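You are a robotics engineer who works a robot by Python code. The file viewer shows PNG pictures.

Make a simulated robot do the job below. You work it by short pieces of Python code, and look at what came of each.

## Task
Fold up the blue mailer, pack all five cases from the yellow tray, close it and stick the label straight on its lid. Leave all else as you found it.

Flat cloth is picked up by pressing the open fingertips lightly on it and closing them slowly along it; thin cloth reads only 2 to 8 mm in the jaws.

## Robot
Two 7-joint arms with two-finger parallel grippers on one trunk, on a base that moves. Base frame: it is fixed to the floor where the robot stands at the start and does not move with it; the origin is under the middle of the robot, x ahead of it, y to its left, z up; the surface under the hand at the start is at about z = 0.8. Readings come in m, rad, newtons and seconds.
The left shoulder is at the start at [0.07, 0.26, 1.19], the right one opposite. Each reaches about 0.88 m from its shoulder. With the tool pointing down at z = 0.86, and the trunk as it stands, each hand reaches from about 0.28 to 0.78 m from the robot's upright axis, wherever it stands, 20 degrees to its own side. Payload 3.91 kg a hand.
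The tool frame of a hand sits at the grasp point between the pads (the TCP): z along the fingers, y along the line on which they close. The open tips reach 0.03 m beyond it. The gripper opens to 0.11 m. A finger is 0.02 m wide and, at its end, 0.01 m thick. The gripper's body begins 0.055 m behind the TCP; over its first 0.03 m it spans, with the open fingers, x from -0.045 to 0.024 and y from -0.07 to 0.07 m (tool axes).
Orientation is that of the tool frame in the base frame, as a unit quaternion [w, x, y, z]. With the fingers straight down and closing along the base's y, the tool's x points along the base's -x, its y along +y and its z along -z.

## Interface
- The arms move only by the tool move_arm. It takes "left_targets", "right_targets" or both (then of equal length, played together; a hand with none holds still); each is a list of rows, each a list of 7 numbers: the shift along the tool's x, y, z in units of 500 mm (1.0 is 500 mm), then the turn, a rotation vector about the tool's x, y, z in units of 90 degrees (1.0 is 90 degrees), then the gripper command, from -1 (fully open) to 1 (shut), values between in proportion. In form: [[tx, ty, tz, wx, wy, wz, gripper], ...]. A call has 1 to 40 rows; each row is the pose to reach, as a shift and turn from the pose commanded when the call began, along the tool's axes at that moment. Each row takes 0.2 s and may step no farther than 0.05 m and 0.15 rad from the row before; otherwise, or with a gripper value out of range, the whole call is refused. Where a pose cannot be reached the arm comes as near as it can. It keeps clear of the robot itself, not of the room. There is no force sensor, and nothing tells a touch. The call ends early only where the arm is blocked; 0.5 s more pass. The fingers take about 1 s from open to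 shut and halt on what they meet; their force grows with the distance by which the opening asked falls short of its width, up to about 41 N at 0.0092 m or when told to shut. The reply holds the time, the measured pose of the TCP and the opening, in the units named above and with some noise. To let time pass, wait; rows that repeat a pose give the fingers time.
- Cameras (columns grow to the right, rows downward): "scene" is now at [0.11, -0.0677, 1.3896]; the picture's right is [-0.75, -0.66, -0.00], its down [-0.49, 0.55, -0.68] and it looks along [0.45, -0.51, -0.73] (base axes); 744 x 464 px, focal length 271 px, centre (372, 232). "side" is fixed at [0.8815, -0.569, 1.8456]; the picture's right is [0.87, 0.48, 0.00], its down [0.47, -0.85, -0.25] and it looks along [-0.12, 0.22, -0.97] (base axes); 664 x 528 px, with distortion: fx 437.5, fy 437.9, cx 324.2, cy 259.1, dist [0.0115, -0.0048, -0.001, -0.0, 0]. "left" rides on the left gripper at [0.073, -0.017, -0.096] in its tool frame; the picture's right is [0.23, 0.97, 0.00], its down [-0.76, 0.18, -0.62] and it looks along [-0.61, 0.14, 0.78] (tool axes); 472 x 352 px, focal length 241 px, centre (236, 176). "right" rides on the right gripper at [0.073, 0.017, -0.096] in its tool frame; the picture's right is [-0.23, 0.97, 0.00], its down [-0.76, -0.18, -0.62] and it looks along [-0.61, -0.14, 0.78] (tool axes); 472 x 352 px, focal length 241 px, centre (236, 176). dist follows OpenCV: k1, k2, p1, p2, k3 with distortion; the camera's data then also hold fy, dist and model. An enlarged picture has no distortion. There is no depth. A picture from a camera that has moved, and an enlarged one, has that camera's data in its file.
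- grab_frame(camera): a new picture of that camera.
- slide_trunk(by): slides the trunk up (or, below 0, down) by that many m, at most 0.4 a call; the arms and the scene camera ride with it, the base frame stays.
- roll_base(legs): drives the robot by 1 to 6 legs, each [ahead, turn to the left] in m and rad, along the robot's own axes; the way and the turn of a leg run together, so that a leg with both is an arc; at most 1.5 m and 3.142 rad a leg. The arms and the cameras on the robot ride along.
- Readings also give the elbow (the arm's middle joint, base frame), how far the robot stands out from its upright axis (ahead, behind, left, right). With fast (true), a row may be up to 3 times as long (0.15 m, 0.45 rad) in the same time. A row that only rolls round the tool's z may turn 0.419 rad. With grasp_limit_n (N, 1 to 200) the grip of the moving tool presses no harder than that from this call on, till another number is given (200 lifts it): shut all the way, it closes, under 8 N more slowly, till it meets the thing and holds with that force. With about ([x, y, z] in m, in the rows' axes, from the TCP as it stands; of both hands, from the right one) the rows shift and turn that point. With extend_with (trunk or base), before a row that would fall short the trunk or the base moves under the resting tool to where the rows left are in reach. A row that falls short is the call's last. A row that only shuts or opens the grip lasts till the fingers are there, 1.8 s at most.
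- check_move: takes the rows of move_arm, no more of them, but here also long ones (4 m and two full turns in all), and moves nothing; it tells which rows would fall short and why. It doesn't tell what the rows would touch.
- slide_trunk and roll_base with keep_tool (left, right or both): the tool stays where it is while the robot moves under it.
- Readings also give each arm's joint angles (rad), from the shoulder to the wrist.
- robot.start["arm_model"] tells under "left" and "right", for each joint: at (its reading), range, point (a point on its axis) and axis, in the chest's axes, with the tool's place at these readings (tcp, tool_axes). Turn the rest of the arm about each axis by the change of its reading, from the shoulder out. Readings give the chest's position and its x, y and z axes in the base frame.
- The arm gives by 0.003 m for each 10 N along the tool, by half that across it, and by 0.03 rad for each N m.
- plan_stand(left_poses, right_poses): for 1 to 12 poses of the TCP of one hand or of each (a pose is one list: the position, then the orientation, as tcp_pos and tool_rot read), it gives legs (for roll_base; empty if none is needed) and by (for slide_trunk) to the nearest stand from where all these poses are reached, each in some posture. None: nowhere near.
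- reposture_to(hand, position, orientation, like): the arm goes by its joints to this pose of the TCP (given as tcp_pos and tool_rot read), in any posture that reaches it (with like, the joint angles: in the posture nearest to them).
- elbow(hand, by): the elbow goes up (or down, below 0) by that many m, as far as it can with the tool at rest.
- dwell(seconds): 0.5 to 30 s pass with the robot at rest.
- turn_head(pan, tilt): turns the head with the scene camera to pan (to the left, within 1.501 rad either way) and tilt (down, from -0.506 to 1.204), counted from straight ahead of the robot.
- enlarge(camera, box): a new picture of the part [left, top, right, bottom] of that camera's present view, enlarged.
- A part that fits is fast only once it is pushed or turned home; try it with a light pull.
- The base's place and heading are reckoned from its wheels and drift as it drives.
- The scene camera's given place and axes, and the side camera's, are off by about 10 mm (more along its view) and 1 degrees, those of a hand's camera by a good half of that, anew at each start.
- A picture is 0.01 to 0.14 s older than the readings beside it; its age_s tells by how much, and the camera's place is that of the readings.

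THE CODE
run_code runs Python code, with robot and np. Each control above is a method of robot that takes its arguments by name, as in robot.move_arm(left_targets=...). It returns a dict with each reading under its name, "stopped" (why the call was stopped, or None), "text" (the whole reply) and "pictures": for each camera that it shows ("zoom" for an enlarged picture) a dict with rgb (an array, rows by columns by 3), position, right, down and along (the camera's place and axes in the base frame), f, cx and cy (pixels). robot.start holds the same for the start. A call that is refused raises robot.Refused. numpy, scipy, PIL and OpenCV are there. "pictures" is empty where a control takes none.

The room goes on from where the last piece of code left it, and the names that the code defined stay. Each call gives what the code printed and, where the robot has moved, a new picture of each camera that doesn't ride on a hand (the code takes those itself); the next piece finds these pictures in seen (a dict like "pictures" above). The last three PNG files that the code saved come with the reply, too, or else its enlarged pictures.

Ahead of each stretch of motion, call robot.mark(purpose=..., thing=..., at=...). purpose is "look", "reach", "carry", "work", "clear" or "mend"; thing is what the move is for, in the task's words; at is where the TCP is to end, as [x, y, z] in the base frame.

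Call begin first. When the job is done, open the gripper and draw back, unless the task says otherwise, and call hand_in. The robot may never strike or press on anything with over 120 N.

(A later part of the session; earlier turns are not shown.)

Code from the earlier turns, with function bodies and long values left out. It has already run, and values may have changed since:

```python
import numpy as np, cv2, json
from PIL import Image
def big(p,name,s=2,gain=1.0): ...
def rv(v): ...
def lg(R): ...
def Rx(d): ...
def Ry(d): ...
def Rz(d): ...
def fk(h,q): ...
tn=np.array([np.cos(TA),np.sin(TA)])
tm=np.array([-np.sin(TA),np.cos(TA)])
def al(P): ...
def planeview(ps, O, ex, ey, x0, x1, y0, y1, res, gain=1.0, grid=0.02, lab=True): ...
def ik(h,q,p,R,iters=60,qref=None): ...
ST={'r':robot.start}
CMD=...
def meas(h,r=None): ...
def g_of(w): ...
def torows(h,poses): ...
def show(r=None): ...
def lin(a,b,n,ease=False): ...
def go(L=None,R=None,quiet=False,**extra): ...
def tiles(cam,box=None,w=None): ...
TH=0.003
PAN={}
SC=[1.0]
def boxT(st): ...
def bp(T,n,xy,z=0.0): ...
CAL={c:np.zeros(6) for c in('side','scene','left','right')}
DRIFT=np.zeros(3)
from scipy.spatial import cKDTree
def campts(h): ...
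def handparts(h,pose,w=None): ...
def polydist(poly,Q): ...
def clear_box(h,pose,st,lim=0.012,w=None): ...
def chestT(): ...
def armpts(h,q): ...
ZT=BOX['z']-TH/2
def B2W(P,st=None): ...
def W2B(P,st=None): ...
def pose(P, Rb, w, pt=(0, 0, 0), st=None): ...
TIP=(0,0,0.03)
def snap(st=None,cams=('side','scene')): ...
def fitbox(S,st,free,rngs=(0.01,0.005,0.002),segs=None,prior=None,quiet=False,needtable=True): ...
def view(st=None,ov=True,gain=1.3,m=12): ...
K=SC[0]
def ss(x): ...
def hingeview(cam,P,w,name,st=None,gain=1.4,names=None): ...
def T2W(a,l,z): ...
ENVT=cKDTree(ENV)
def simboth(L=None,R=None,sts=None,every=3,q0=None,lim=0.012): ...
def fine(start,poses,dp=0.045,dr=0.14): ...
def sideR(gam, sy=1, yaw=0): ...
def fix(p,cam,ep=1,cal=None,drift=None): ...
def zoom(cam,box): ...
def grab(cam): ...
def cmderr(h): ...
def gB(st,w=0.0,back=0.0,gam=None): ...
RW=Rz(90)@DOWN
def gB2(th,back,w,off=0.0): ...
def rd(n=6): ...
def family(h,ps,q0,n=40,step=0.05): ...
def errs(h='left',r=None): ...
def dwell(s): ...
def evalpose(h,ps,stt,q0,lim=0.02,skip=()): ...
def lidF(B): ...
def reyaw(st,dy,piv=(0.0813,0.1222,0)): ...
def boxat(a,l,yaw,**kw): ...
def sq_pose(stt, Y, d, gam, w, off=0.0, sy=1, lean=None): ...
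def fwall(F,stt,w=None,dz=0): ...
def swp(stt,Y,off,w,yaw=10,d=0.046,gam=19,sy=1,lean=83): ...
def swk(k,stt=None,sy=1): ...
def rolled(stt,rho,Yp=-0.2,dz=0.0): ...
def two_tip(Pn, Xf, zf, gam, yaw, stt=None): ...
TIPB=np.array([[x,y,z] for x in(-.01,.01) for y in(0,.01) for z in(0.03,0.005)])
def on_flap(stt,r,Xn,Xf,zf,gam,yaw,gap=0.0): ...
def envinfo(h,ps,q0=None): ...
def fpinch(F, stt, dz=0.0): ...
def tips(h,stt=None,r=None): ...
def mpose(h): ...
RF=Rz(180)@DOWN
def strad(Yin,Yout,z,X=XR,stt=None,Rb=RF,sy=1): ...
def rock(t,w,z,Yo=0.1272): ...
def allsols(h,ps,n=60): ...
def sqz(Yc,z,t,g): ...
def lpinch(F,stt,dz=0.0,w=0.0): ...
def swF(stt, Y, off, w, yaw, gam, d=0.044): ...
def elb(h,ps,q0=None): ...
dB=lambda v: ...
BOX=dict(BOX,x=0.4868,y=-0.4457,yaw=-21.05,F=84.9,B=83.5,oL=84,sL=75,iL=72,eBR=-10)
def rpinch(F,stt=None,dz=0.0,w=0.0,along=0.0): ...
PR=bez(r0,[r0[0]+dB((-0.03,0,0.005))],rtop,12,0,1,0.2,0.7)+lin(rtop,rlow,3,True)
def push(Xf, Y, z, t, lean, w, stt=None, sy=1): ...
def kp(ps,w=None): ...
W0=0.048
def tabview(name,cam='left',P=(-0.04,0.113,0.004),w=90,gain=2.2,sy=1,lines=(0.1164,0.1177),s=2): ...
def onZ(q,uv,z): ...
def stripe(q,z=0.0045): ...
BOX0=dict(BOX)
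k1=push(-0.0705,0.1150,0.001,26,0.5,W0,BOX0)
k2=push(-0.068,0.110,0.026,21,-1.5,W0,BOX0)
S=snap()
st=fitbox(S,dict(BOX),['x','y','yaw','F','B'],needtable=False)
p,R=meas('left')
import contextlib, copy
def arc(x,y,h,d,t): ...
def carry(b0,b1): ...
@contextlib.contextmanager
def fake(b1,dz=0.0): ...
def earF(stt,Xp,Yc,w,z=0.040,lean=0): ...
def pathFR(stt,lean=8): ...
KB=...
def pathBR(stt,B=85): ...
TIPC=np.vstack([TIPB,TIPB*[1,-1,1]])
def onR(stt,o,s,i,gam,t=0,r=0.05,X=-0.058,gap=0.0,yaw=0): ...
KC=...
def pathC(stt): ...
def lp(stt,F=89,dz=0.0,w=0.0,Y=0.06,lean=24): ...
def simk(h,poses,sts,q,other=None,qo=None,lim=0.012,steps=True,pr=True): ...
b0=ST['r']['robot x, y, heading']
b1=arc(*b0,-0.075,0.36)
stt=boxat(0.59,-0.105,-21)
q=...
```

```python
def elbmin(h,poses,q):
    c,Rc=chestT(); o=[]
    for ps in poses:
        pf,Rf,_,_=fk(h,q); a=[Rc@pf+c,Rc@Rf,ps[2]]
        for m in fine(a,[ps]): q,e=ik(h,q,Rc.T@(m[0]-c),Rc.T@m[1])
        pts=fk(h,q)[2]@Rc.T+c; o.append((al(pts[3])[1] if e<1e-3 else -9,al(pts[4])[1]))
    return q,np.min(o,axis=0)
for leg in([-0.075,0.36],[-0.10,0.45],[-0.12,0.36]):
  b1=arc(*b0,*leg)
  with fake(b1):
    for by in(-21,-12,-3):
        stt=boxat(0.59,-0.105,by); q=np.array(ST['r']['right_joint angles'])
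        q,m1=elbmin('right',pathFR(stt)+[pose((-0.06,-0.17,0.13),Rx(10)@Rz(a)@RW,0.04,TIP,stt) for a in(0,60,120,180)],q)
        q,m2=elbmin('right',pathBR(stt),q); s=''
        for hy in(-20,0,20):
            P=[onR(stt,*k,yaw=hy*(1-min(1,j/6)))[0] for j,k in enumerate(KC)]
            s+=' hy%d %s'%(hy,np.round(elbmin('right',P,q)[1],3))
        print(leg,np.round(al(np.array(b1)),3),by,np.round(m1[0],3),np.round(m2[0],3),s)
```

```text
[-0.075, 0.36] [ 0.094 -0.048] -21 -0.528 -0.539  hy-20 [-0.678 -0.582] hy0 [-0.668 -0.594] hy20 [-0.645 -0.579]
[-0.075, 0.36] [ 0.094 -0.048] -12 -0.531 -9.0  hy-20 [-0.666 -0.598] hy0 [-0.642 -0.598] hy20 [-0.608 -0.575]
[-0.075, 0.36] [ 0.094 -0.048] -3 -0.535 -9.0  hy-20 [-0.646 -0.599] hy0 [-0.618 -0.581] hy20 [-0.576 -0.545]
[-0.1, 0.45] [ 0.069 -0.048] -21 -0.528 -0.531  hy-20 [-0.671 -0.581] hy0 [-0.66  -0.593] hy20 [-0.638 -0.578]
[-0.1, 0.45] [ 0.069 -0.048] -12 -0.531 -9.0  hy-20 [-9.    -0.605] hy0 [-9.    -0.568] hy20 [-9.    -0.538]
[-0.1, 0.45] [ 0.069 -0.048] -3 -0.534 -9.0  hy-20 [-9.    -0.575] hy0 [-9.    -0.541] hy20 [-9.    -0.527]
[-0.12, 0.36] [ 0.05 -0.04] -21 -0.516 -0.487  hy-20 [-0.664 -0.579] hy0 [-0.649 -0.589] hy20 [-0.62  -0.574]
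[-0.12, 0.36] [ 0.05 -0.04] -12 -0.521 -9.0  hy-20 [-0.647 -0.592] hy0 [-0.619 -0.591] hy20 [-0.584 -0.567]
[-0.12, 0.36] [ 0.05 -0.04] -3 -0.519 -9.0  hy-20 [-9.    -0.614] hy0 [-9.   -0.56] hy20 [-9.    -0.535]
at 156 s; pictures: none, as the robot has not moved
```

```python
Lp=lp(BOX,89,w=0.03)
PL=fine(CMD['left'],[push(-0.066,0.094,0.031,10,-12,0.04),Lp],0.03,0.13); print(len(PL))
simboth(PL,None,[BOX],every=1,lim=0.014)
def earF(stt,Xp,Yc,w,z=0.040,gam=65,yaw=0):
    Rb=sideR(gam,-1,yaw); s_=np.sign(Rb[0,1]); return pose((Xp,Yc,z),Rb,w,(0,s_*w/2,0.03),stt)
KF=[(-0.106,-0.176,0.012,0.052),(-0.098,-0.174,0.02,0.040),(-0.076,-0.171,0.035,0.038),(-0.058,-0.156,0.052,0.038),(-0.047,-0.134,0.060,0.038),(-0.044,-0.111,0.058,0.038),(-0.057,-0.096,0.040,0.038),(-0.068,-0.091,0.021,0.038),(-0.0745,-0.090,0.011,0.038)]
def pathFR(stt): return [earF(stt,*k) for k in KF]
def earangle(h,ps,stt,ear='eFR',lo=-5,hi=178):
    # smallest ear angle (from the top down) at which the ear just touches the pushing finger
    w=(1-ps[2])*0.055; hp=handparts(h,ps,w); best=None
    for e in np.arange(hi,lo,-1.0):
        T=boxT(dict(stt,**{ear:e}))
        for k in('f+','f-'):
            L=(hp[k]-T[ear][1])@T[ear][0]; m=np.abs(L[:,2])<TH/2+0.0005
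            if m.any() and (polydist(PAN[ear]['poly']*SC[0],L[m,:2])<0).any():
                P=W2B(hp[k][m][polydist(PAN[ear]['poly']*SC[0],L[m,:2])<0].mean(0),stt); return e,k,np.round(P,3)
    return None
b1=arc(*b0,-0.075,0.36); stt=boxat(0.59,-0.105,-21,F=89)
with fake(b1):
    qL=simk('left',[lp(stt)],[stt],np.array(ST['r']['left_joint angles']))
    mid=[pose((-0.09,-0.15,0.11),Rz(a)@RW,0.02,TIP,stt) for a in(0,60,120,180)]
    q=simk('right',mid,[stt],np.array(ST['r']['right_joint angles']),lp(stt),qL)
    q=simk('right',pathFR(stt),[dict(stt,eFR=180)],q,lp(stt),qL,lim=0.008)
    for ps in pathFR(stt): print(earangle('right',ps,stt))
```

```text
6
0  hh 0.026  l q[ 1.7  0.  -2.   1.9 -0.9  0.2 -1.1] {'f+:F': 12.5, 'f-:eFL': 11.2, 'f-:oL': 13.7, 'f-:sL': 8.5, 'f-:iL': 7.1}
1  hh 0.027  l q[ 1.7  0.  -2.   1.9 -0.8  0.1 -1. ] {'f+:F': 13.1, 'f-:eFL': 13.7, 'f-:sL': 10.7, 'f-:iL': 9.5}
2  hh 0.028  l q[ 1.7  0.  -2.   2.  -0.8 -0.  -1. ] {'f+:F': 13.8, 'f-:sL': 13.2, 'f-:iL': 12.0}
3  hh 0.030  l q[ 1.7  0.1 -2.   2.  -0.8 -0.1 -1. ] {'f+:F': 13.6}
4  hh 0.033  l q[ 1.7  0.1 -2.   2.1 -0.8 -0.3 -1. ] {'f+:F': 13.6, 'f-:F': 13.8}
5  hh 0.037  l q[ 1.7  0.1 -2.   2.1 -0.8 -0.4 -1. ] {'f+:F': 13.6, 'f-:F': 13.3}
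0 q[ 1.7  0.3 -2.1  2.  -0.6 -0.1 -1.6] elb[0.53 0.29] z1.22 wall -0.086 env 0.043 low 0.032 {'f+:F': -1.5, 'f-:F': -1.5}
0 q[ 2.   0.4 -2.1  2.3 -1.   0.   1.9] elb[ 0.49 -0.45] z1.32 wall -0.528 env 0.304 low 0.110 hh 0.118 {}
1 q[ 2.   0.5 -2.1  2.3 -1.1  0.   0.9] elb[ 0.49 -0.45] z1.32 wall -0.529 env 0.290 low 0.110 hh 0.103 {}
2 q[ 2.   0.5 -2.1  2.3 -1.1  0.  -0.2] elb[ 0.49 -0.45] z1.32 wall -0.530 env 0.290 low 0.110 hh 0.104 {}
3 q[ 2.   0.5 -2.1  2.3 -1.1  0.  -1.2] elb[ 0.49 -0.45] z1.32 wall -0.531 env 0.269 low 0.110 hh 0.073 {}
0 q[ 1.7  1.  -2.1  2.4 -0.8 -0.2 -1.8] elb[ 0.4 -0.6] z1.21 wall -0.684 env 0.331 low 0.048 hh 0.147 {}
1 q[ 1.7  1.  -2.1  2.4 -0.7 -0.2 -1.8] elb[ 0.41 -0.6 ] z1.20 wall -0.681 env 0.325 low 0.036 hh 0.144 {}
2 q[ 1.7  0.9 -2.1  2.3 -0.7 -0.2 -1.8] elb[ 0.41 -0.6 ] z1.20 wall -0.677 env 0.321 low 0.034 hh 0.141 {}
3 q[ 1.7  0.9 -2.1  2.3 -0.7 -0.2 -1.8] elb[ 0.43 -0.58] z1.20 wall -0.663 env 0.307 low 0.034 hh 0.126 {}
4 q[ 1.7  0.8 -2.1  2.2 -0.7 -0.2 -1.7] elb[ 0.44 -0.56] z1.20 wall -0.644 env 0.287 low 0.034 hh 0.104 {}
5 q[ 1.7  0.7 -2.1  2.2 -0.7 -0.2 -1.7] elb[ 0.46 -0.54] z1.20 wall -0.624 env 0.266 low 0.034 hh 0.081 {}
6 q[ 1.7  0.7 -2.1  2.2 -0.7 -0.2 -1.6] elb[ 0.47 -0.53] z1.20 wall -0.610 env 0.252 low 0.034 hh 0.066 {}
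7 q[ 1.7  0.7 -2.1  2.2 -0.7 -0.2 -1.6] elb[ 0.48 -0.53] z1.20 wall -0.605 env 0.248 low 0.034 hh 0.061 {'f-:F': 4.7, 'f-:eFR': 4.7}
8 q[ 1.7  0.7 -2.1  2.2 -0.7 -0.2 -1.6] elb[ 0.48 -0.52] z1.20 wall -0.604 env 0.247 low 0.034 hh 0.060 {'f+:F': 6.0, 'f+:eFR': 6.0, 'f-:F': 1.2, 'f-:eFR': 1.2}
None
(np.float64(1.0), 'f+', array([-0.083, -0.181,  0.07 ]))
(np.float64(24.0), 'f+', array([-0.065, -0.167,  0.052]))
(np.float64(57.0), 'f+', array([-0.048, -0.147,  0.042]))
(np.float64(89.0), 'f+', array([-0.042, -0.125,  0.042]))
(np.float64(120.0), 'f+', array([-0.044, -0.102,  0.042]))
(np.float64(147.0), 'f+', array([-0.057, -0.087,  0.042]))
(np.float64(163.0), 'f+', array([-0.068, -0.082,  0.042]))
(np.float64(172.0), 'f+', array([-0.074, -0.081,  0.042]))
at 156 s; pictures: none, as the robot has not moved
```

```python
robot.mark(purpose='reach',thing='blue mailer front wall',at=[float(x) for x in Lp[0]])
go(PL+[[Lp[0],Lp[1],1.0]],None,quiet=True)
print(errs('left'),errs('right'),ST['r']['left_gripper_width'],ST['r']['right_gripper_width'])
Ro=rpinch(89,w=0.024); Ru=pose((-0.086,-0.10,0.100),Rz(18)@RW,0.022,TIP,BOX)
robot.mark(purpose='clear',thing='blue mailer front wall',at=[float(x) for x in Ru[0]])
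R0=[CMD['right'][0],CMD['right'][1],Ro[2]]
PR=[R0]+fine(R0,[pose((-0.083,-0.072,0.060),RW,0.024,TIP,BOX),pose((-0.083,-0.085,0.088),Rz(6)@RW,0.024,TIP,BOX),Ru],0.04,0.14)
go(None,PR)
print(errs('left'))
S=snap(); st=fitbox(S,dict(BOX),['x','y','yaw','F','B'],needtable=False); BOX.update({k_:st[k_] for k_ in('x','y','yaw','F','B')})
hingeview('side',B2W((-0.02,0.1,0.03),st),110,'a.png',st,2.0,['base'])
big(grab('left'),'c.png',2,1.5)
```

```text
[158.5   -0.03  -2.47   0.22  -0.23   0.06   0.33] [158.5    1.89  -1.92   0.13  -0.27  -0.2    0.27] 0.0026 0.0025
Traceback (most recent call last):
  File "code131", line 7, in <module>
    PR=[R0]+fine(R0,[pose((-0.083,-0.072,0.060),RW,0.024,TIP,BOX),pose((-0.083,-0.085,0.088),Rz(6)@RW,0.024,TIP,BOX),Ru],0.04,0.14)
            ~~~~^^^^^^^^^^^^^^^^^^^^^^^^^^^^^^^^^^^^^^^^^^^^^^^^^^^^^^^^^^^^^^^^^^^^^^^^^^^^^^^^^^^^^^^^^^^^^^^^^^^^^^^^^^^^^^^^^^^
  File "code40", line 5, in fine
    out+=lin(a,b,nrows(a,b,dp,dr)); a=b
                 ~~~~~^^^^^^^^^^^
  File "code9", line 40, in nrows
    return max(1,int(np.ceil(max(np.linalg.norm(b[0]-a[0])/dp,np.linalg.norm(lg(a[1].T@b[1]))/dr)-1e-6)))
                                                                             ~~^^^^^^^^^^^^^
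  File "code7", line 7, in lg
    def lg(R): return Ro.from_matrix(R).as_rotvec()
                      ^^^^^^^^^^^^^^
AttributeError: 'list' object has no attribute 'from_matrix'
at 159 s; pictures: scene, side
```

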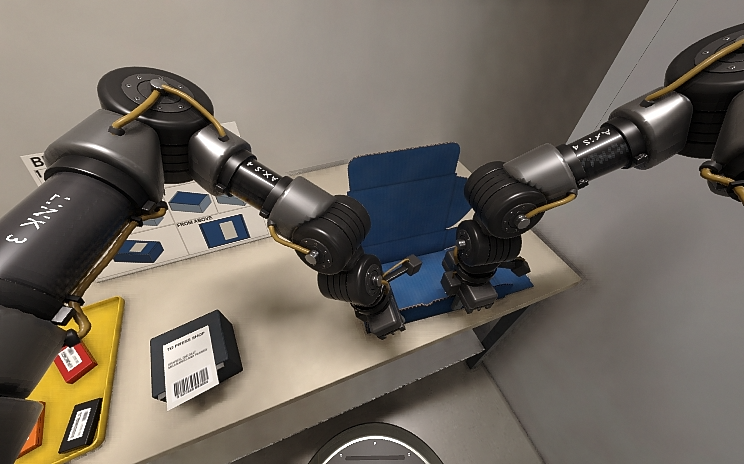

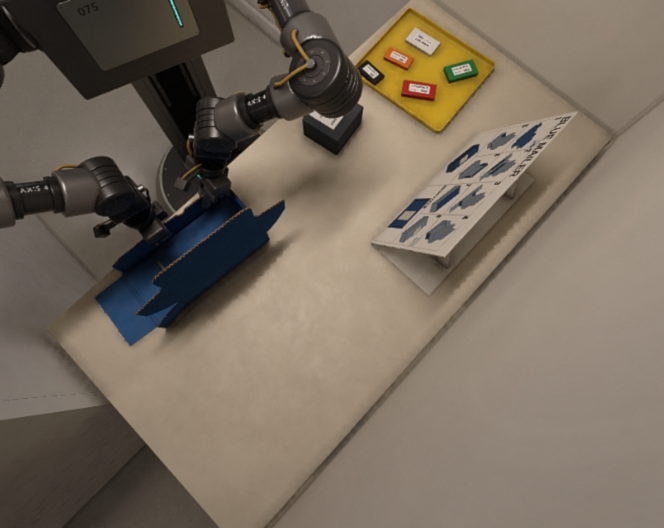

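```python
from scipy.spatial.transform import Rotation as Ro
R0=[CMD['right'][0],CMD['right'][1],g_of(0.024)]
PR=[R0]+fine(R0,[pose((-0.083,-0.072,0.060),RW,0.024,TIP,BOX),pose((-0.083,-0.085,0.088),Rz(6)@RW,0.024,TIP,BOX),Ru],0.04,0.14)
go(None,PR)
print(errs('left'))
S=snap(); st=fitbox(S,dict(BOX),['x','y','yaw','F','B'],needtable=False); BOX.update({k_:st[k_] for k_ in('x','y','yaw','F','B')})
hingeview('side',B2W((-0.02,0.1,0.03),st),110,'a.png',st,2.0,['base'])
big(grab('right'),'c.png',2,1.5)
```

```text
t 160.6 stopped None chest [0.1471, -0.1032, 1.1887] out [0.519, 0.284, 0.331, 0.486]
left p [ 0.4338 -0.3508  0.8641] err mm [-1.3 -2.3  0.4] rot [-0.4  0.1  0.1] w 0.0026 q [ 1.68  0.04 -2.05  2.12 -0.77 -0.41 -0.98] elbow(a,l,z) [0.678 0.016] 1.2165
right p [ 0.3712 -0.5114  0.9293] err mm [ 0.9 -3.3 -1. ] rot [ 0.2 -0.2  0.2] w 0.0219 q [ 1.98  0.47 -2.17  2.24 -1.03  0.05  1.11] elbow(a,l,z) [ 0.4   -0.584] 1.3154
[160.6   -0.4   -2.61   0.42  -0.39  -0.02   0.08]
n {'F': 30, 'tuck': 52, 'wL': 17, 'eBR': 12, 'eFR': 12, 'wR': 20, 'iR': 36} med mm 0.29 {'x': 0.4851, 'y': -0.4449, 'yaw': -20.7585, 'F': 89.2861, 'B': 85.0094}
at 161 s; pictures: scene, side, a.png, c.png
```

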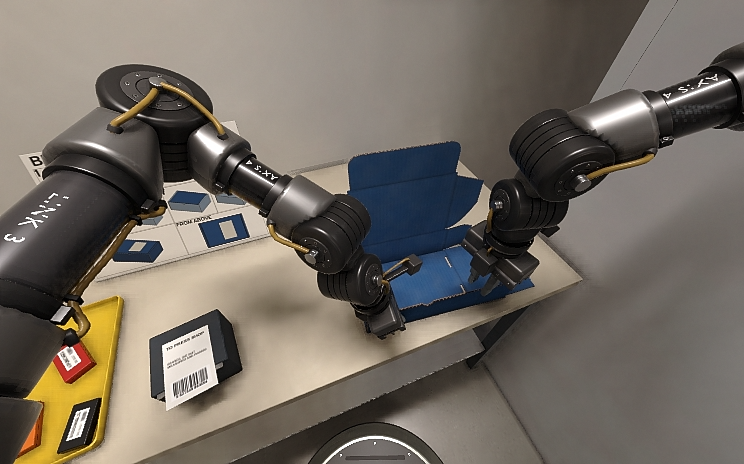

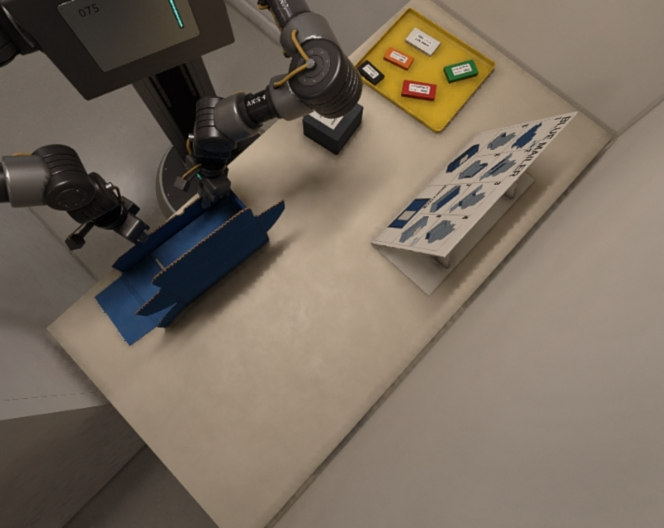

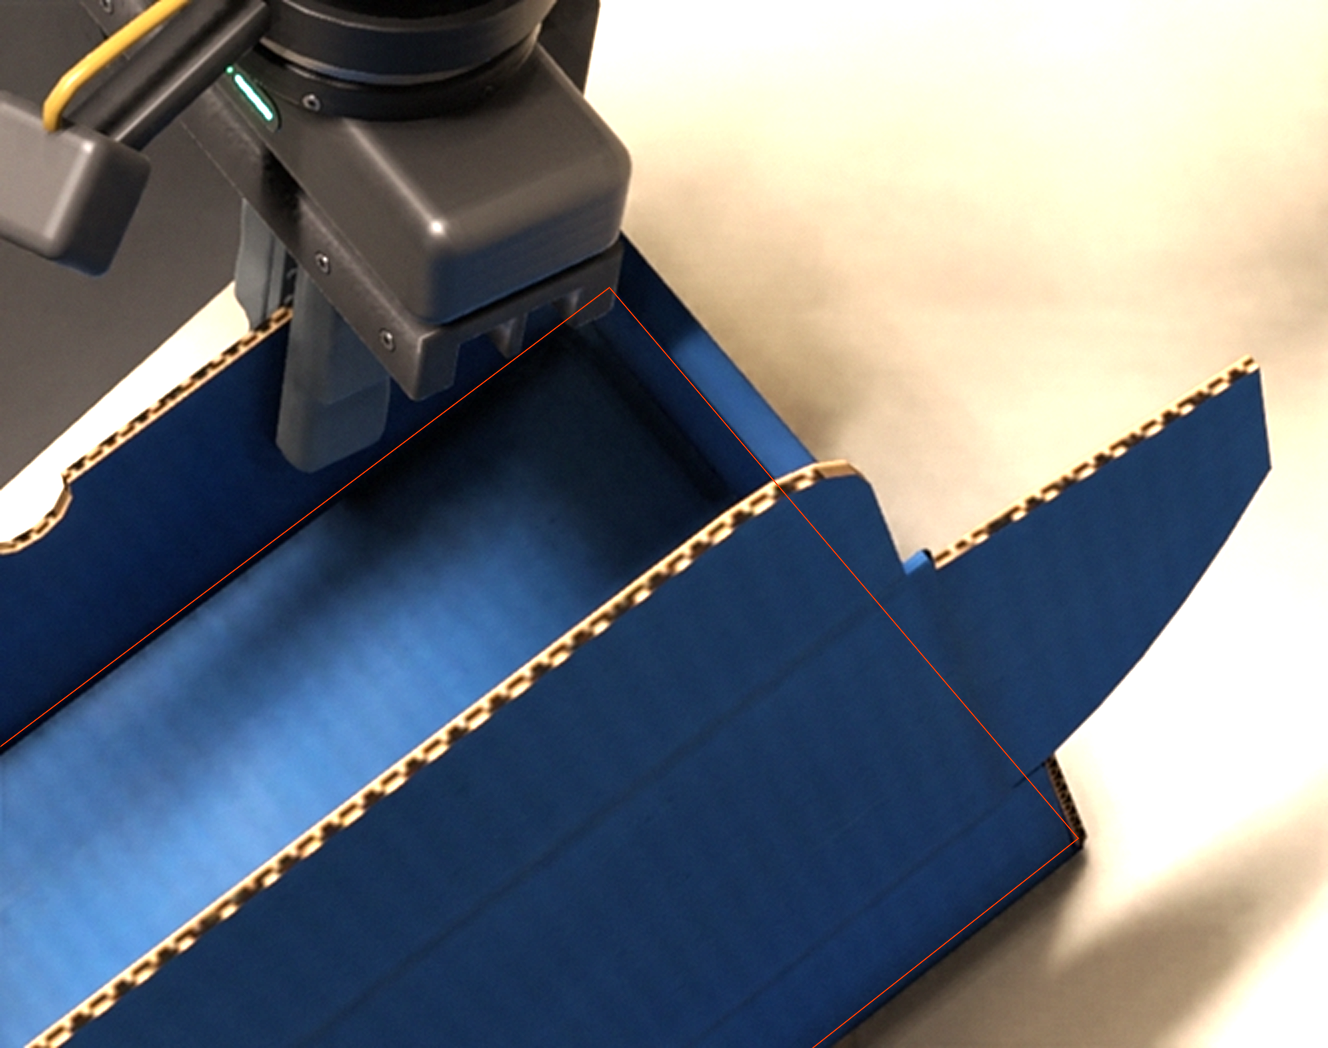

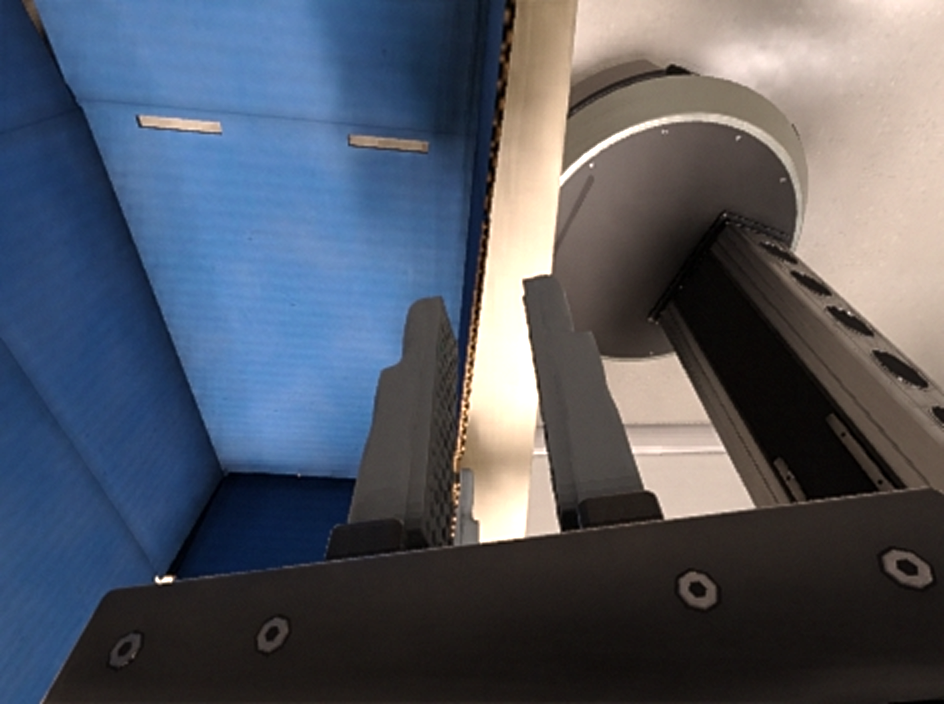

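```python
Ts=[fix(t,'side') for t in tiles('side',[345,5,500,140],w=100)]
im=planeview(Ts,(0,0,ZT+0.024),tn if len(tn)==3 else np.r_[tn,0],tm if len(tm)==3 else np.r_[tm,0],0.46,0.80,0.25,0.60,0.00035,1.2,0.02)
Image.fromarray(im).save('a.png'); print(im.shape)
z=zoom('scene',[0,280,150,464]); big(z,'b.png',2,1.2)
```

```text
(971, 1000, 3)
at 161 s; pictures: a.png, b.png
```

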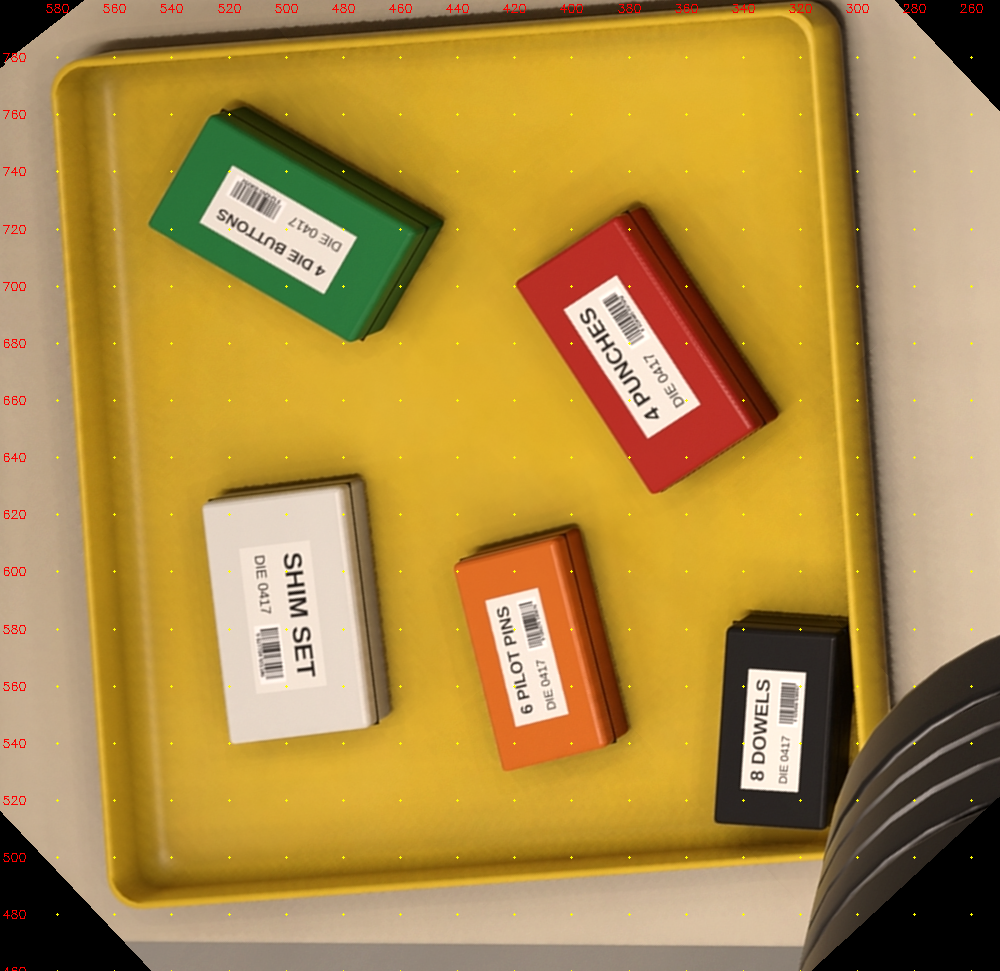

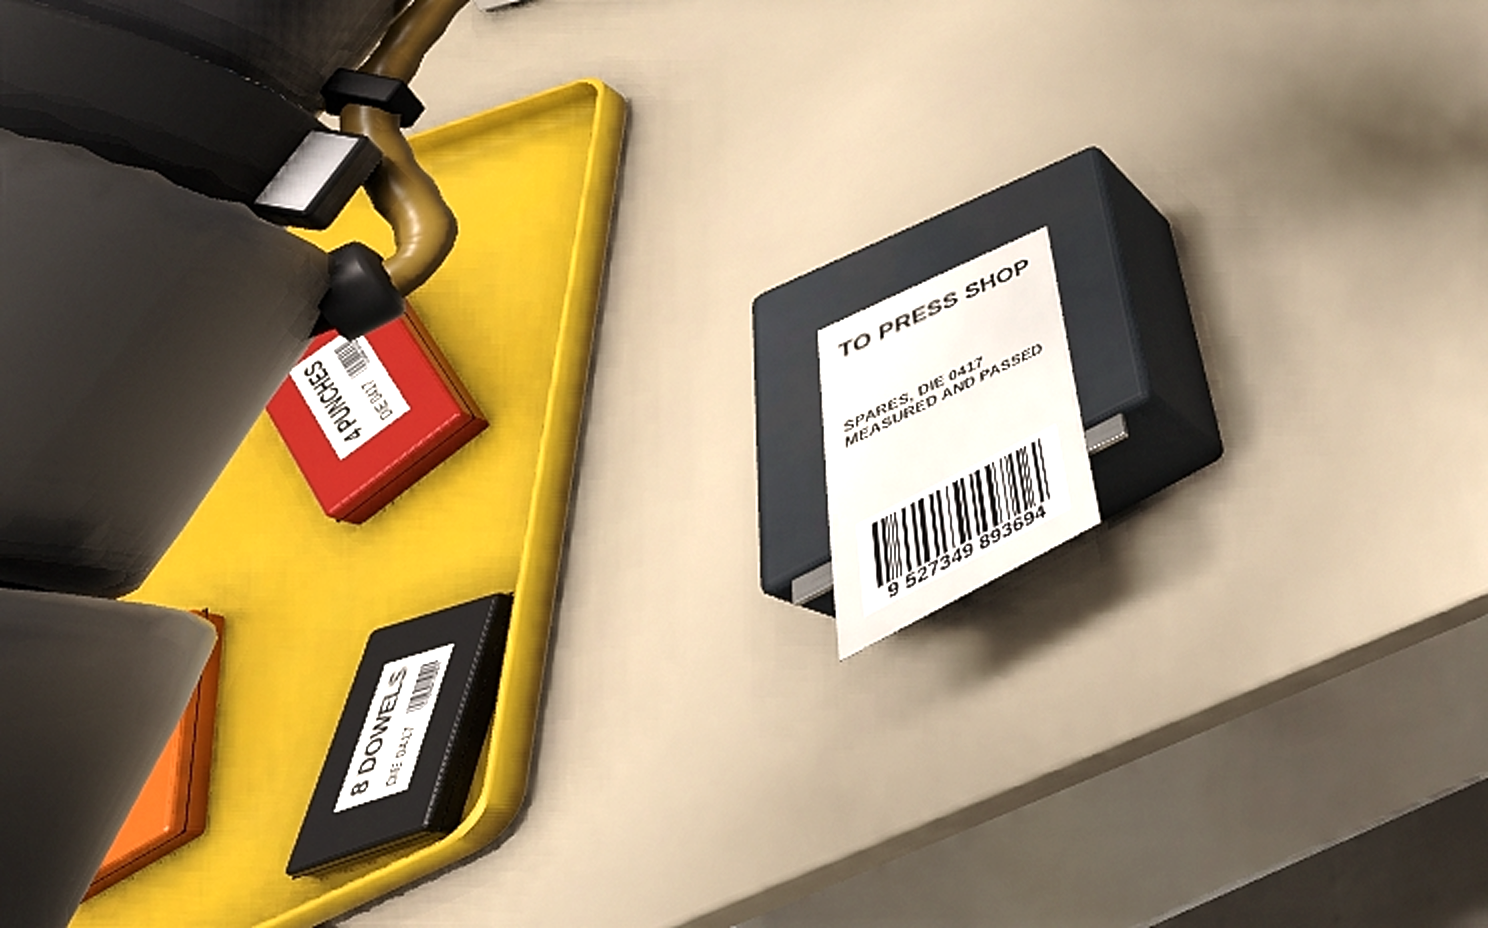

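```python
px={'green':[(217,113),(421,225),(355,342),(149,224)],'red':[(517,284),(622,215),(760,425),(655,493)],'white':[(203,505),(345,486),(372,727),(231,743)],'orange':[(455,565),(560,536),(609,742),(504,771)],'black':[(727,628),(836,632),(826,830),(716,823)]}
CASE={}
for k_,v in px.items():
    P=np.array([T2W(0.8-0.00035*r_,0.6-0.00035*c_,ZT+0.024) for c_,r_ in v]); e1=(P[1]-P[0]+P[2]-P[3])/2; e2=(P[3]-P[0]+P[2]-P[1])/2
    if np.linalg.norm(e1)<np.linalg.norm(e2): e1,e2=e2,e1
    ang=(np.degrees(np.arctan2(e1[1],e1[0]))+90)%180-90
    CASE[k_]=dict(c=P.mean(0),L=np.linalg.norm(e1),W=np.linalg.norm(e2),yaw=ang); print(k_,np.round(P.mean(0),4),round(np.linalg.norm(e1),4),round(np.linalg.norm(e2),4),round(ang,1))
for leg in([-0.075,0.36],[-0.075,0.42]):
  with fake(arc(*b0,*leg)):
    q=np.array([1.7,0.3,-2.1,2.,-0.6,-0.1,0.0])
    for k_,cs in CASE.items():
        R=Rz(cs['yaw'])@RF; ps=[cs['c']+[0,0,0.014],R,0.0]; print(leg,k_,end=' '); simk('left',[ps],None,q)
```

```text
green [0.8231 0.3036 0.8243] 0.0823 0.0463 46.2
red [0.7488 0.1953 0.8243] 0.0878 0.0439 18.9
white [0.6911 0.337  0.8243] 0.0844 0.0499 -7.9
orange [0.6567 0.2576 0.8243] 0.0741 0.0381 -1.1
black [0.61   0.1814 0.8243] 0.0689 0.0384 -17.6
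[-0.075, 0.36] green 0 q[ 1.6  0.6 -2.5  0.7 -0.9  0.7 -0.2] elb[0.49 0.4 ] z1.17 wall 0.320 env 0.141 low 0.008
[-0.075, 0.36] red 0 q[ 1.8  0.6 -2.5  1.4 -0.9  0.3 -0.2] elb[0.48 0.42] z1.23 wall 0.294 env 0.127 low 0.008
[-0.075, 0.36] white 0 q[ 1.9  1.  -2.5  1.5 -0.9  0.2 -1. ] elb[0.39 0.52] z1.24 wall 0.419 env 0.238 low 0.008
[-0.075, 0.36] orange 0 q[ 1.9  0.9 -2.5  1.7 -0.9  0.1 -0.6] elb[0.4 0.5] z1.25 wall 0.344 env 0.154 low 0.008
[-0.075, 0.36] black 0 q[ 1.9  0.8 -2.5  2.  -0.9 -0.  -0.6] elb[0.44 0.47] z1.26 wall 0.264 env 0.073 low 0.008
[-0.075, 0.42] green 0 q[ 1.5  0.4 -2.5  0.5 -1.   0.8 -0.3] IK!0.007 elb[0.49 0.38] z1.15 wall 0.298 env 0.141 low 0.008
[-0.075, 0.42] red 0 q[ 1.8  0.5 -2.4  1.3 -0.9  0.4 -0.3] elb[0.47 0.41] z1.23 wall 0.291 env 0.127 low 0.008
[-0.075, 0.42] white 0 q[ 1.9  0.9 -2.5  1.4 -0.9  0.3 -1. ] elb[0.38 0.51] z1.24 wall 0.416 env 0.238 low 0.008
[-0.075, 0.42] orange 0 q[ 1.9  0.8 -2.5  1.7 -0.8  0.1 -0.6] elb[0.4  0.49] z1.25 wall 0.341 env 0.154 low 0.008
[-0.075, 0.42] black 0 q[ 1.9  0.7 -2.5  1.9 -0.8  0.  -0.6] elb[0.43 0.46] z1.26 wall 0.263 env 0.073 low 0.008
at 161 s; pictures: none, as the robot has not moved
```

```python
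b0=list(ST['r']['robot x, y, heading']); b1=arc(*b0,-0.075,0.36); Rr,f_=carry(b0,b1)
robot.mark(purpose='carry',thing='blue mailer',at=[float(x) for x in f_(CMD['left'][0])])
r=robot.roll_base(legs=[[-0.075,0.36]]); ST['r']=r; b1=r['robot x, y, heading']; print(b0,b1,r['stopped'])
Rr,f_=carry(b0,b1)
for h in CMD: CMD[h]=[f_(CMD[h][0]),Rr@CMD[h][1],CMD[h][2]]
show()
P=f_([BOX['x'],BOX['y'],0]); BOX.update(x=P[0],y=P[1],yaw=BOX['yaw']+np.degrees(b1[2]-b0[2]))
S=snap()
s1=fitbox({'side':S['side']},dict(BOX),['x','y','yaw','F','B'],needtable=False)
s2=fitbox({'scene':S['scene']},dict(BOX),['x','y','yaw','F','B'],needtable=False)
print({k_:round(float(BOX[k_]),4) for k_ in('x','y','yaw')})
```

```text
[0.1465, -0.1014, -0.61] [0.0763, -0.0746, -0.252] None
t 162.8 stopped None chest [0.081, -0.0735, 1.1893] out [0.519, 0.284, 0.331, 0.487]
left p [ 0.4364 -0.2024  0.865 ] err mm [3.2 2.5 1.3] rot [-0.3  0.   0.6] w 0.0026 q [ 1.68  0.05 -2.04  2.12 -0.77 -0.41 -0.98] elbow(a,l,z) [0.545 0.206] 1.217
right p [ 0.4351 -0.374   0.9282] err mm [ 6.7  3.1 -2.1] rot [0.2 0.  0.4] w 0.0219 q [ 1.98  0.47 -2.17  2.24 -1.03  0.05  1.11] elbow(a,l,z) [ 0.495 -0.456] 1.3137
n {'F': 14, 'tuck': 29, 'eBL': 1, 'wL': 17, 'eBR': 9, 'eFR': 10, 'wR': 11, 'iR': 26} med mm 0.37 {'x': 0.5172, 'y': -0.2729, 'yaw': -0.0988, 'F': 89.0012, 'B': 84.8217}
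n {'F': 18, 'tuck': 31, 'iL': 3, 'eBR': 8, 'eFR': 4, 'wR': 19, 'iR': 10} med mm 0.17 {'x': 0.5169, 'y': -0.2721, 'yaw': 0.3432, 'F': 90.0354, 'B': 84.7706}
{'x': 0.5139, 'y': -0.2777, 'yaw': -0.2466}
at 163 s; pictures: scene, side, 1156_zoom.png, 1157_zoom.png, 1158_zoom.png
```

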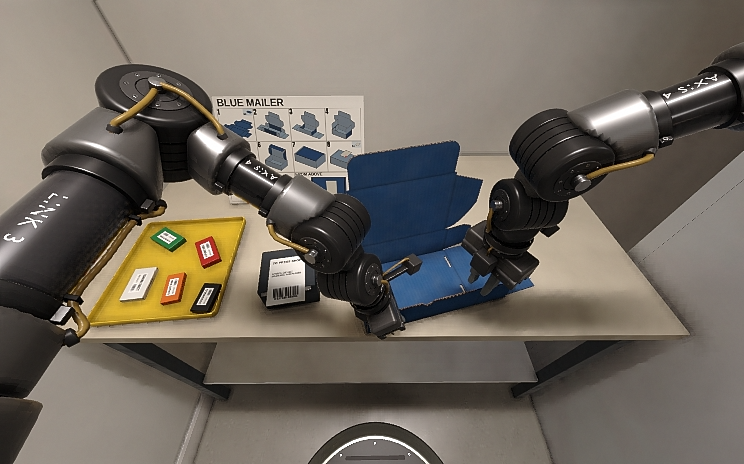

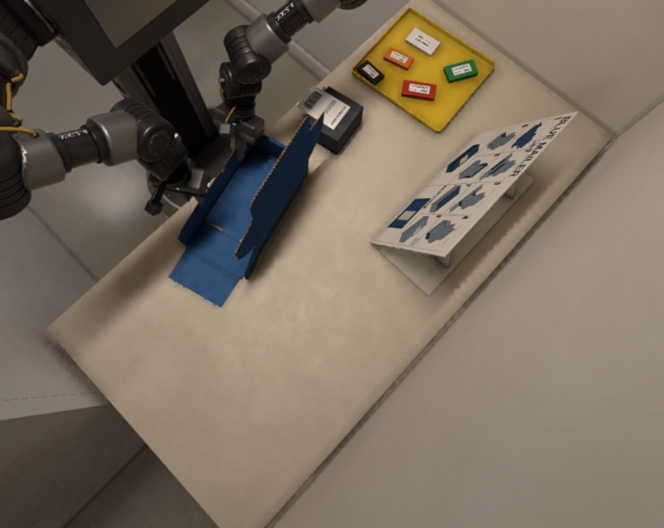

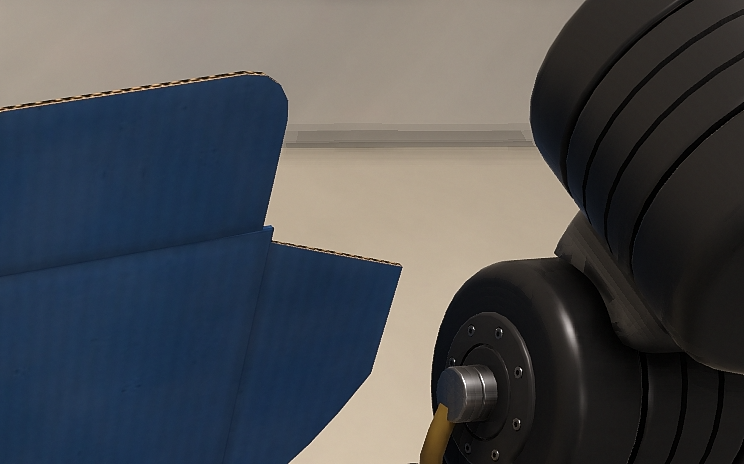

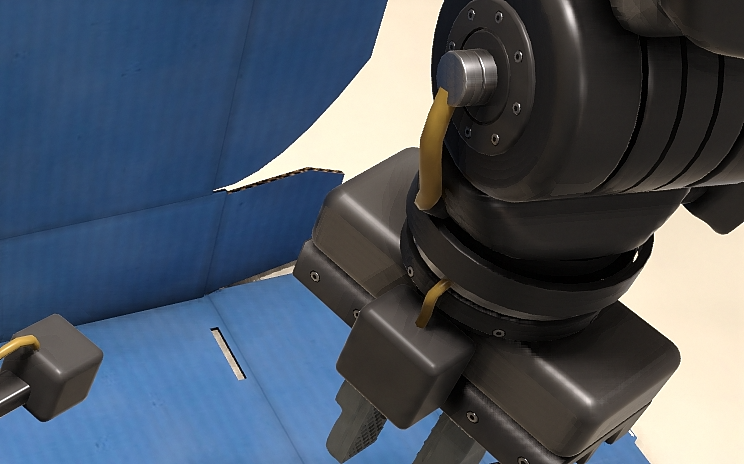

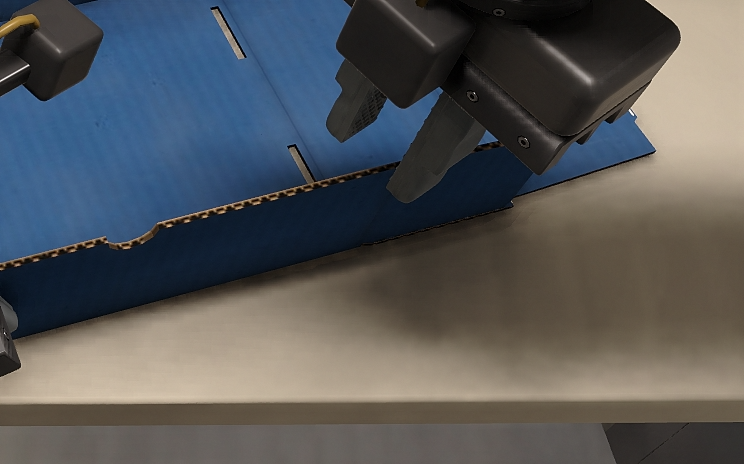

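```python
for h in CMD: CMD[h]=[meas(h)[0],Rz(0.3)@CMD[h][1],CMD[h][2]]
CMD['left'][0][2]-=0.001; CMD['right'][0][2]+=0.0015
BOX.update(x=0.517,y=-0.2725,yaw=0.1,F=89.3,B=84.8)
def boxmove(s0,s1,n,h='left',dz=0.0):
    # poses of the holding hand, and box states, for a slide of the box from s0 to s1 (pinch point goes straight)
    p0=CMD[h]; Pb=W2B(p0[0],s0); P1=B2W(Pb,s1); out=[]; sts=[]
    for i in range(1,n+1):
        u=i/n; s=0.5*u+0.5*ss(u); yaw=s0['yaw']+(s1['yaw']-s0['yaw'])*s; P=p0[0]+(P1-p0[0])*s; o=P-Rz(yaw)@Pb
        sts.append(dict(s0,x=o[0],y=o[1],yaw=yaw)); out.append([P+[0,0,dz*s],Rz(yaw-s0['yaw'])@p0[1],p0[2]])
    return out,sts
stt=boxat(0.59,-0.105,-21)
PL,sts=boxmove(BOX,stt,8); n=10; PR=[]; P0=W2B(CMD['right'][0]+CMD['right'][1]@TIP)
a0=np.degrees(lg(CMD['right'][1]@RW.T))[2]; a1=-21+180; print(a0,P0)
for i in range(1,n+1):
    u=i/n; s=0.6*u+0.4*ss(u); R=Rz((a1-a0)*s)@CMD['right'][1]; P=B2W(P0+(np.array([-0.118,-0.165,0.100])-P0)*s,sts[min(i,8)-1])
    PR.append([P-R@TIP,R,CMD['right'][2]+(g_of(0.012)-CMD['right'][2])*s])
e0=earF(stt,-0.107,-0.176,0.012,0.044)
PR+=lin(PR[-1],e0,4,True)
PL+=[PL[-1]]*2+lin(PL[-1],[PL[-1][0]+[0,0,-0.005],PL[-1][1],1.0],4)
sts+= [stt]*6
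simboth(PL,PR,sts,every=2,lim=0.02)
rows=np.array(torows('right',PR)); print(np.round(np.abs(np.diff(rows[:,3:6],axis=0)).max(0)*np.pi/2,3))
```

```text
17.85137199124048 [-0.0821 -0.1014  0.0994]
0  hh 0.068  l q[ 1.7  0.1 -2.   2.1 -0.8 -0.4 -1. ] {'f+:F': -0.9, 'f-:F': 0.1, 'body:oL': 18.3, 'body:sL': 17.7} r q[ 2.   0.5 -2.2  2.3 -1.   0.1  0.9] {}
2  hh 0.068  l q[ 1.7  0.1 -2.1  2.1 -0.7 -0.3 -1.2] {'f+:F': -0.9, 'f-:F': 0.1, 'body:oL': 18.3, 'body:sL': 17.7} r q[ 2.   0.5 -2.2  2.3 -1.   0.   0.5] {}
4  hh 0.084  l q[ 1.7  0.2 -2.1  2.1 -0.7 -0.2 -1.4] {'f+:F': -0.9, 'f-:F': 0.1, 'body:oL': 18.3, 'body:sL': 17.7} r q[ 2.   0.5 -2.2  2.3 -1.   0.  -0. ] {}
6  hh 0.086  l q[ 1.7  0.3 -2.1  2.  -0.7 -0.1 -1.6] ENV 0.050 {'f+:F': -0.9, 'f-:F': 0.1, 'body:oL': 18.3, 'body:sL': 17.7} r q[ 2.   0.4 -2.2  2.4 -1.  -0.  -0.5] {}
8  hh 0.080  l q[ 1.7  0.3 -2.1  2.  -0.7 -0.1 -1.6] ENV 0.045 {'f+:F': -0.9, 'f-:F': 0.1, 'body:oL': 18.3, 'body:sL': 17.7} r q[ 2.   0.4 -2.1  2.5 -1.  -0.  -1. ] {}
10  hh 0.092  l q[ 1.7  0.3 -2.1  2.  -0.7 -0.1 -1.6] ENV 0.045 {'f+:F': -0.9, 'f-:F': 0.1, 'body:F': 19.4, 'body:oL': 17.2, 'body:sL': 16.5, 'body:iL': 20.0} r q[ 2.   0.5 -2.2  2.5 -1.  -0.1 -1.2] {}
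12  hh 0.130  l q[ 1.7  0.3 -2.1  2.  -0.7 -0.1 -1.6] ENV 0.043 {'f+:F': -0.8, 'f-:F': 0.1, 'body:F': 17.1, 'body:eFL': 18.3, 'body:oL': 15.0, 'body:sL': 14.2, 'body:iL': 17.6} r q[ 1.8  0.9 -2.2  2.4 -0.8 -0.2 -1.6] WALL -0.657 {'f+:eFR': 13.4}
13  hh 0.144  l q[ 1.7  0.3 -2.1  2.  -0.6 -0.1 -1.6] ENV 0.043 {'f+:F': -0.8, 'f-:F': 0.1, 'body:F': 16.0, 'body:eFL': 17.2, 'body:oL': 13.8, 'body:sL': 13.0, 'body:iL': 16.5} r q[ 1.7  0.9 -2.2  2.4 -0.7 -0.2 -1.8] WALL -0.682 {'f+:eFR': 8.7}
[0.159 0.056 0.294]
at 163 s; pictures: none, as the robot has not moved
```

```python
robot.mark(purpose='reach',thing='blue mailer front-right ear',at=[float(x) for x in e0[0]])
try:
    go(PL,PR)
except robot.Refused as e:
    print('refused',e)
BOX.update(x=stt['x'],y=stt['y'],yaw=stt['yaw'])
S=snap(); st=fitbox(S,dict(BOX),['x','y','yaw','F','B','eFR','eBR'],needtable=False)
print(stt['x'],stt['y'],errs('left'),errs('right'))
view(st)
```

```text
refused row 1 steps farther than a row can; nothing moved
n {'F': 2, 'tuck': 5, 'eBR': 1, 'iR': 1, 'wL': 3} med mm 0.46 {'x': 0.5591, 'y': -0.2538, 'yaw': -19.7733, 'F': 77.0689, 'B': 87.7598, 'eFR': -0.7351, 'eBR': -14.705}
0.5449172073973673 -0.24937970463182174 [162.8    0.     0.     1.    -0.31  -0.08   0.27] [162.8    0.     0.    -1.5    0.14   0.08   0.13]
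at 163 s; pictures: scene, side, a.png, b.png
```

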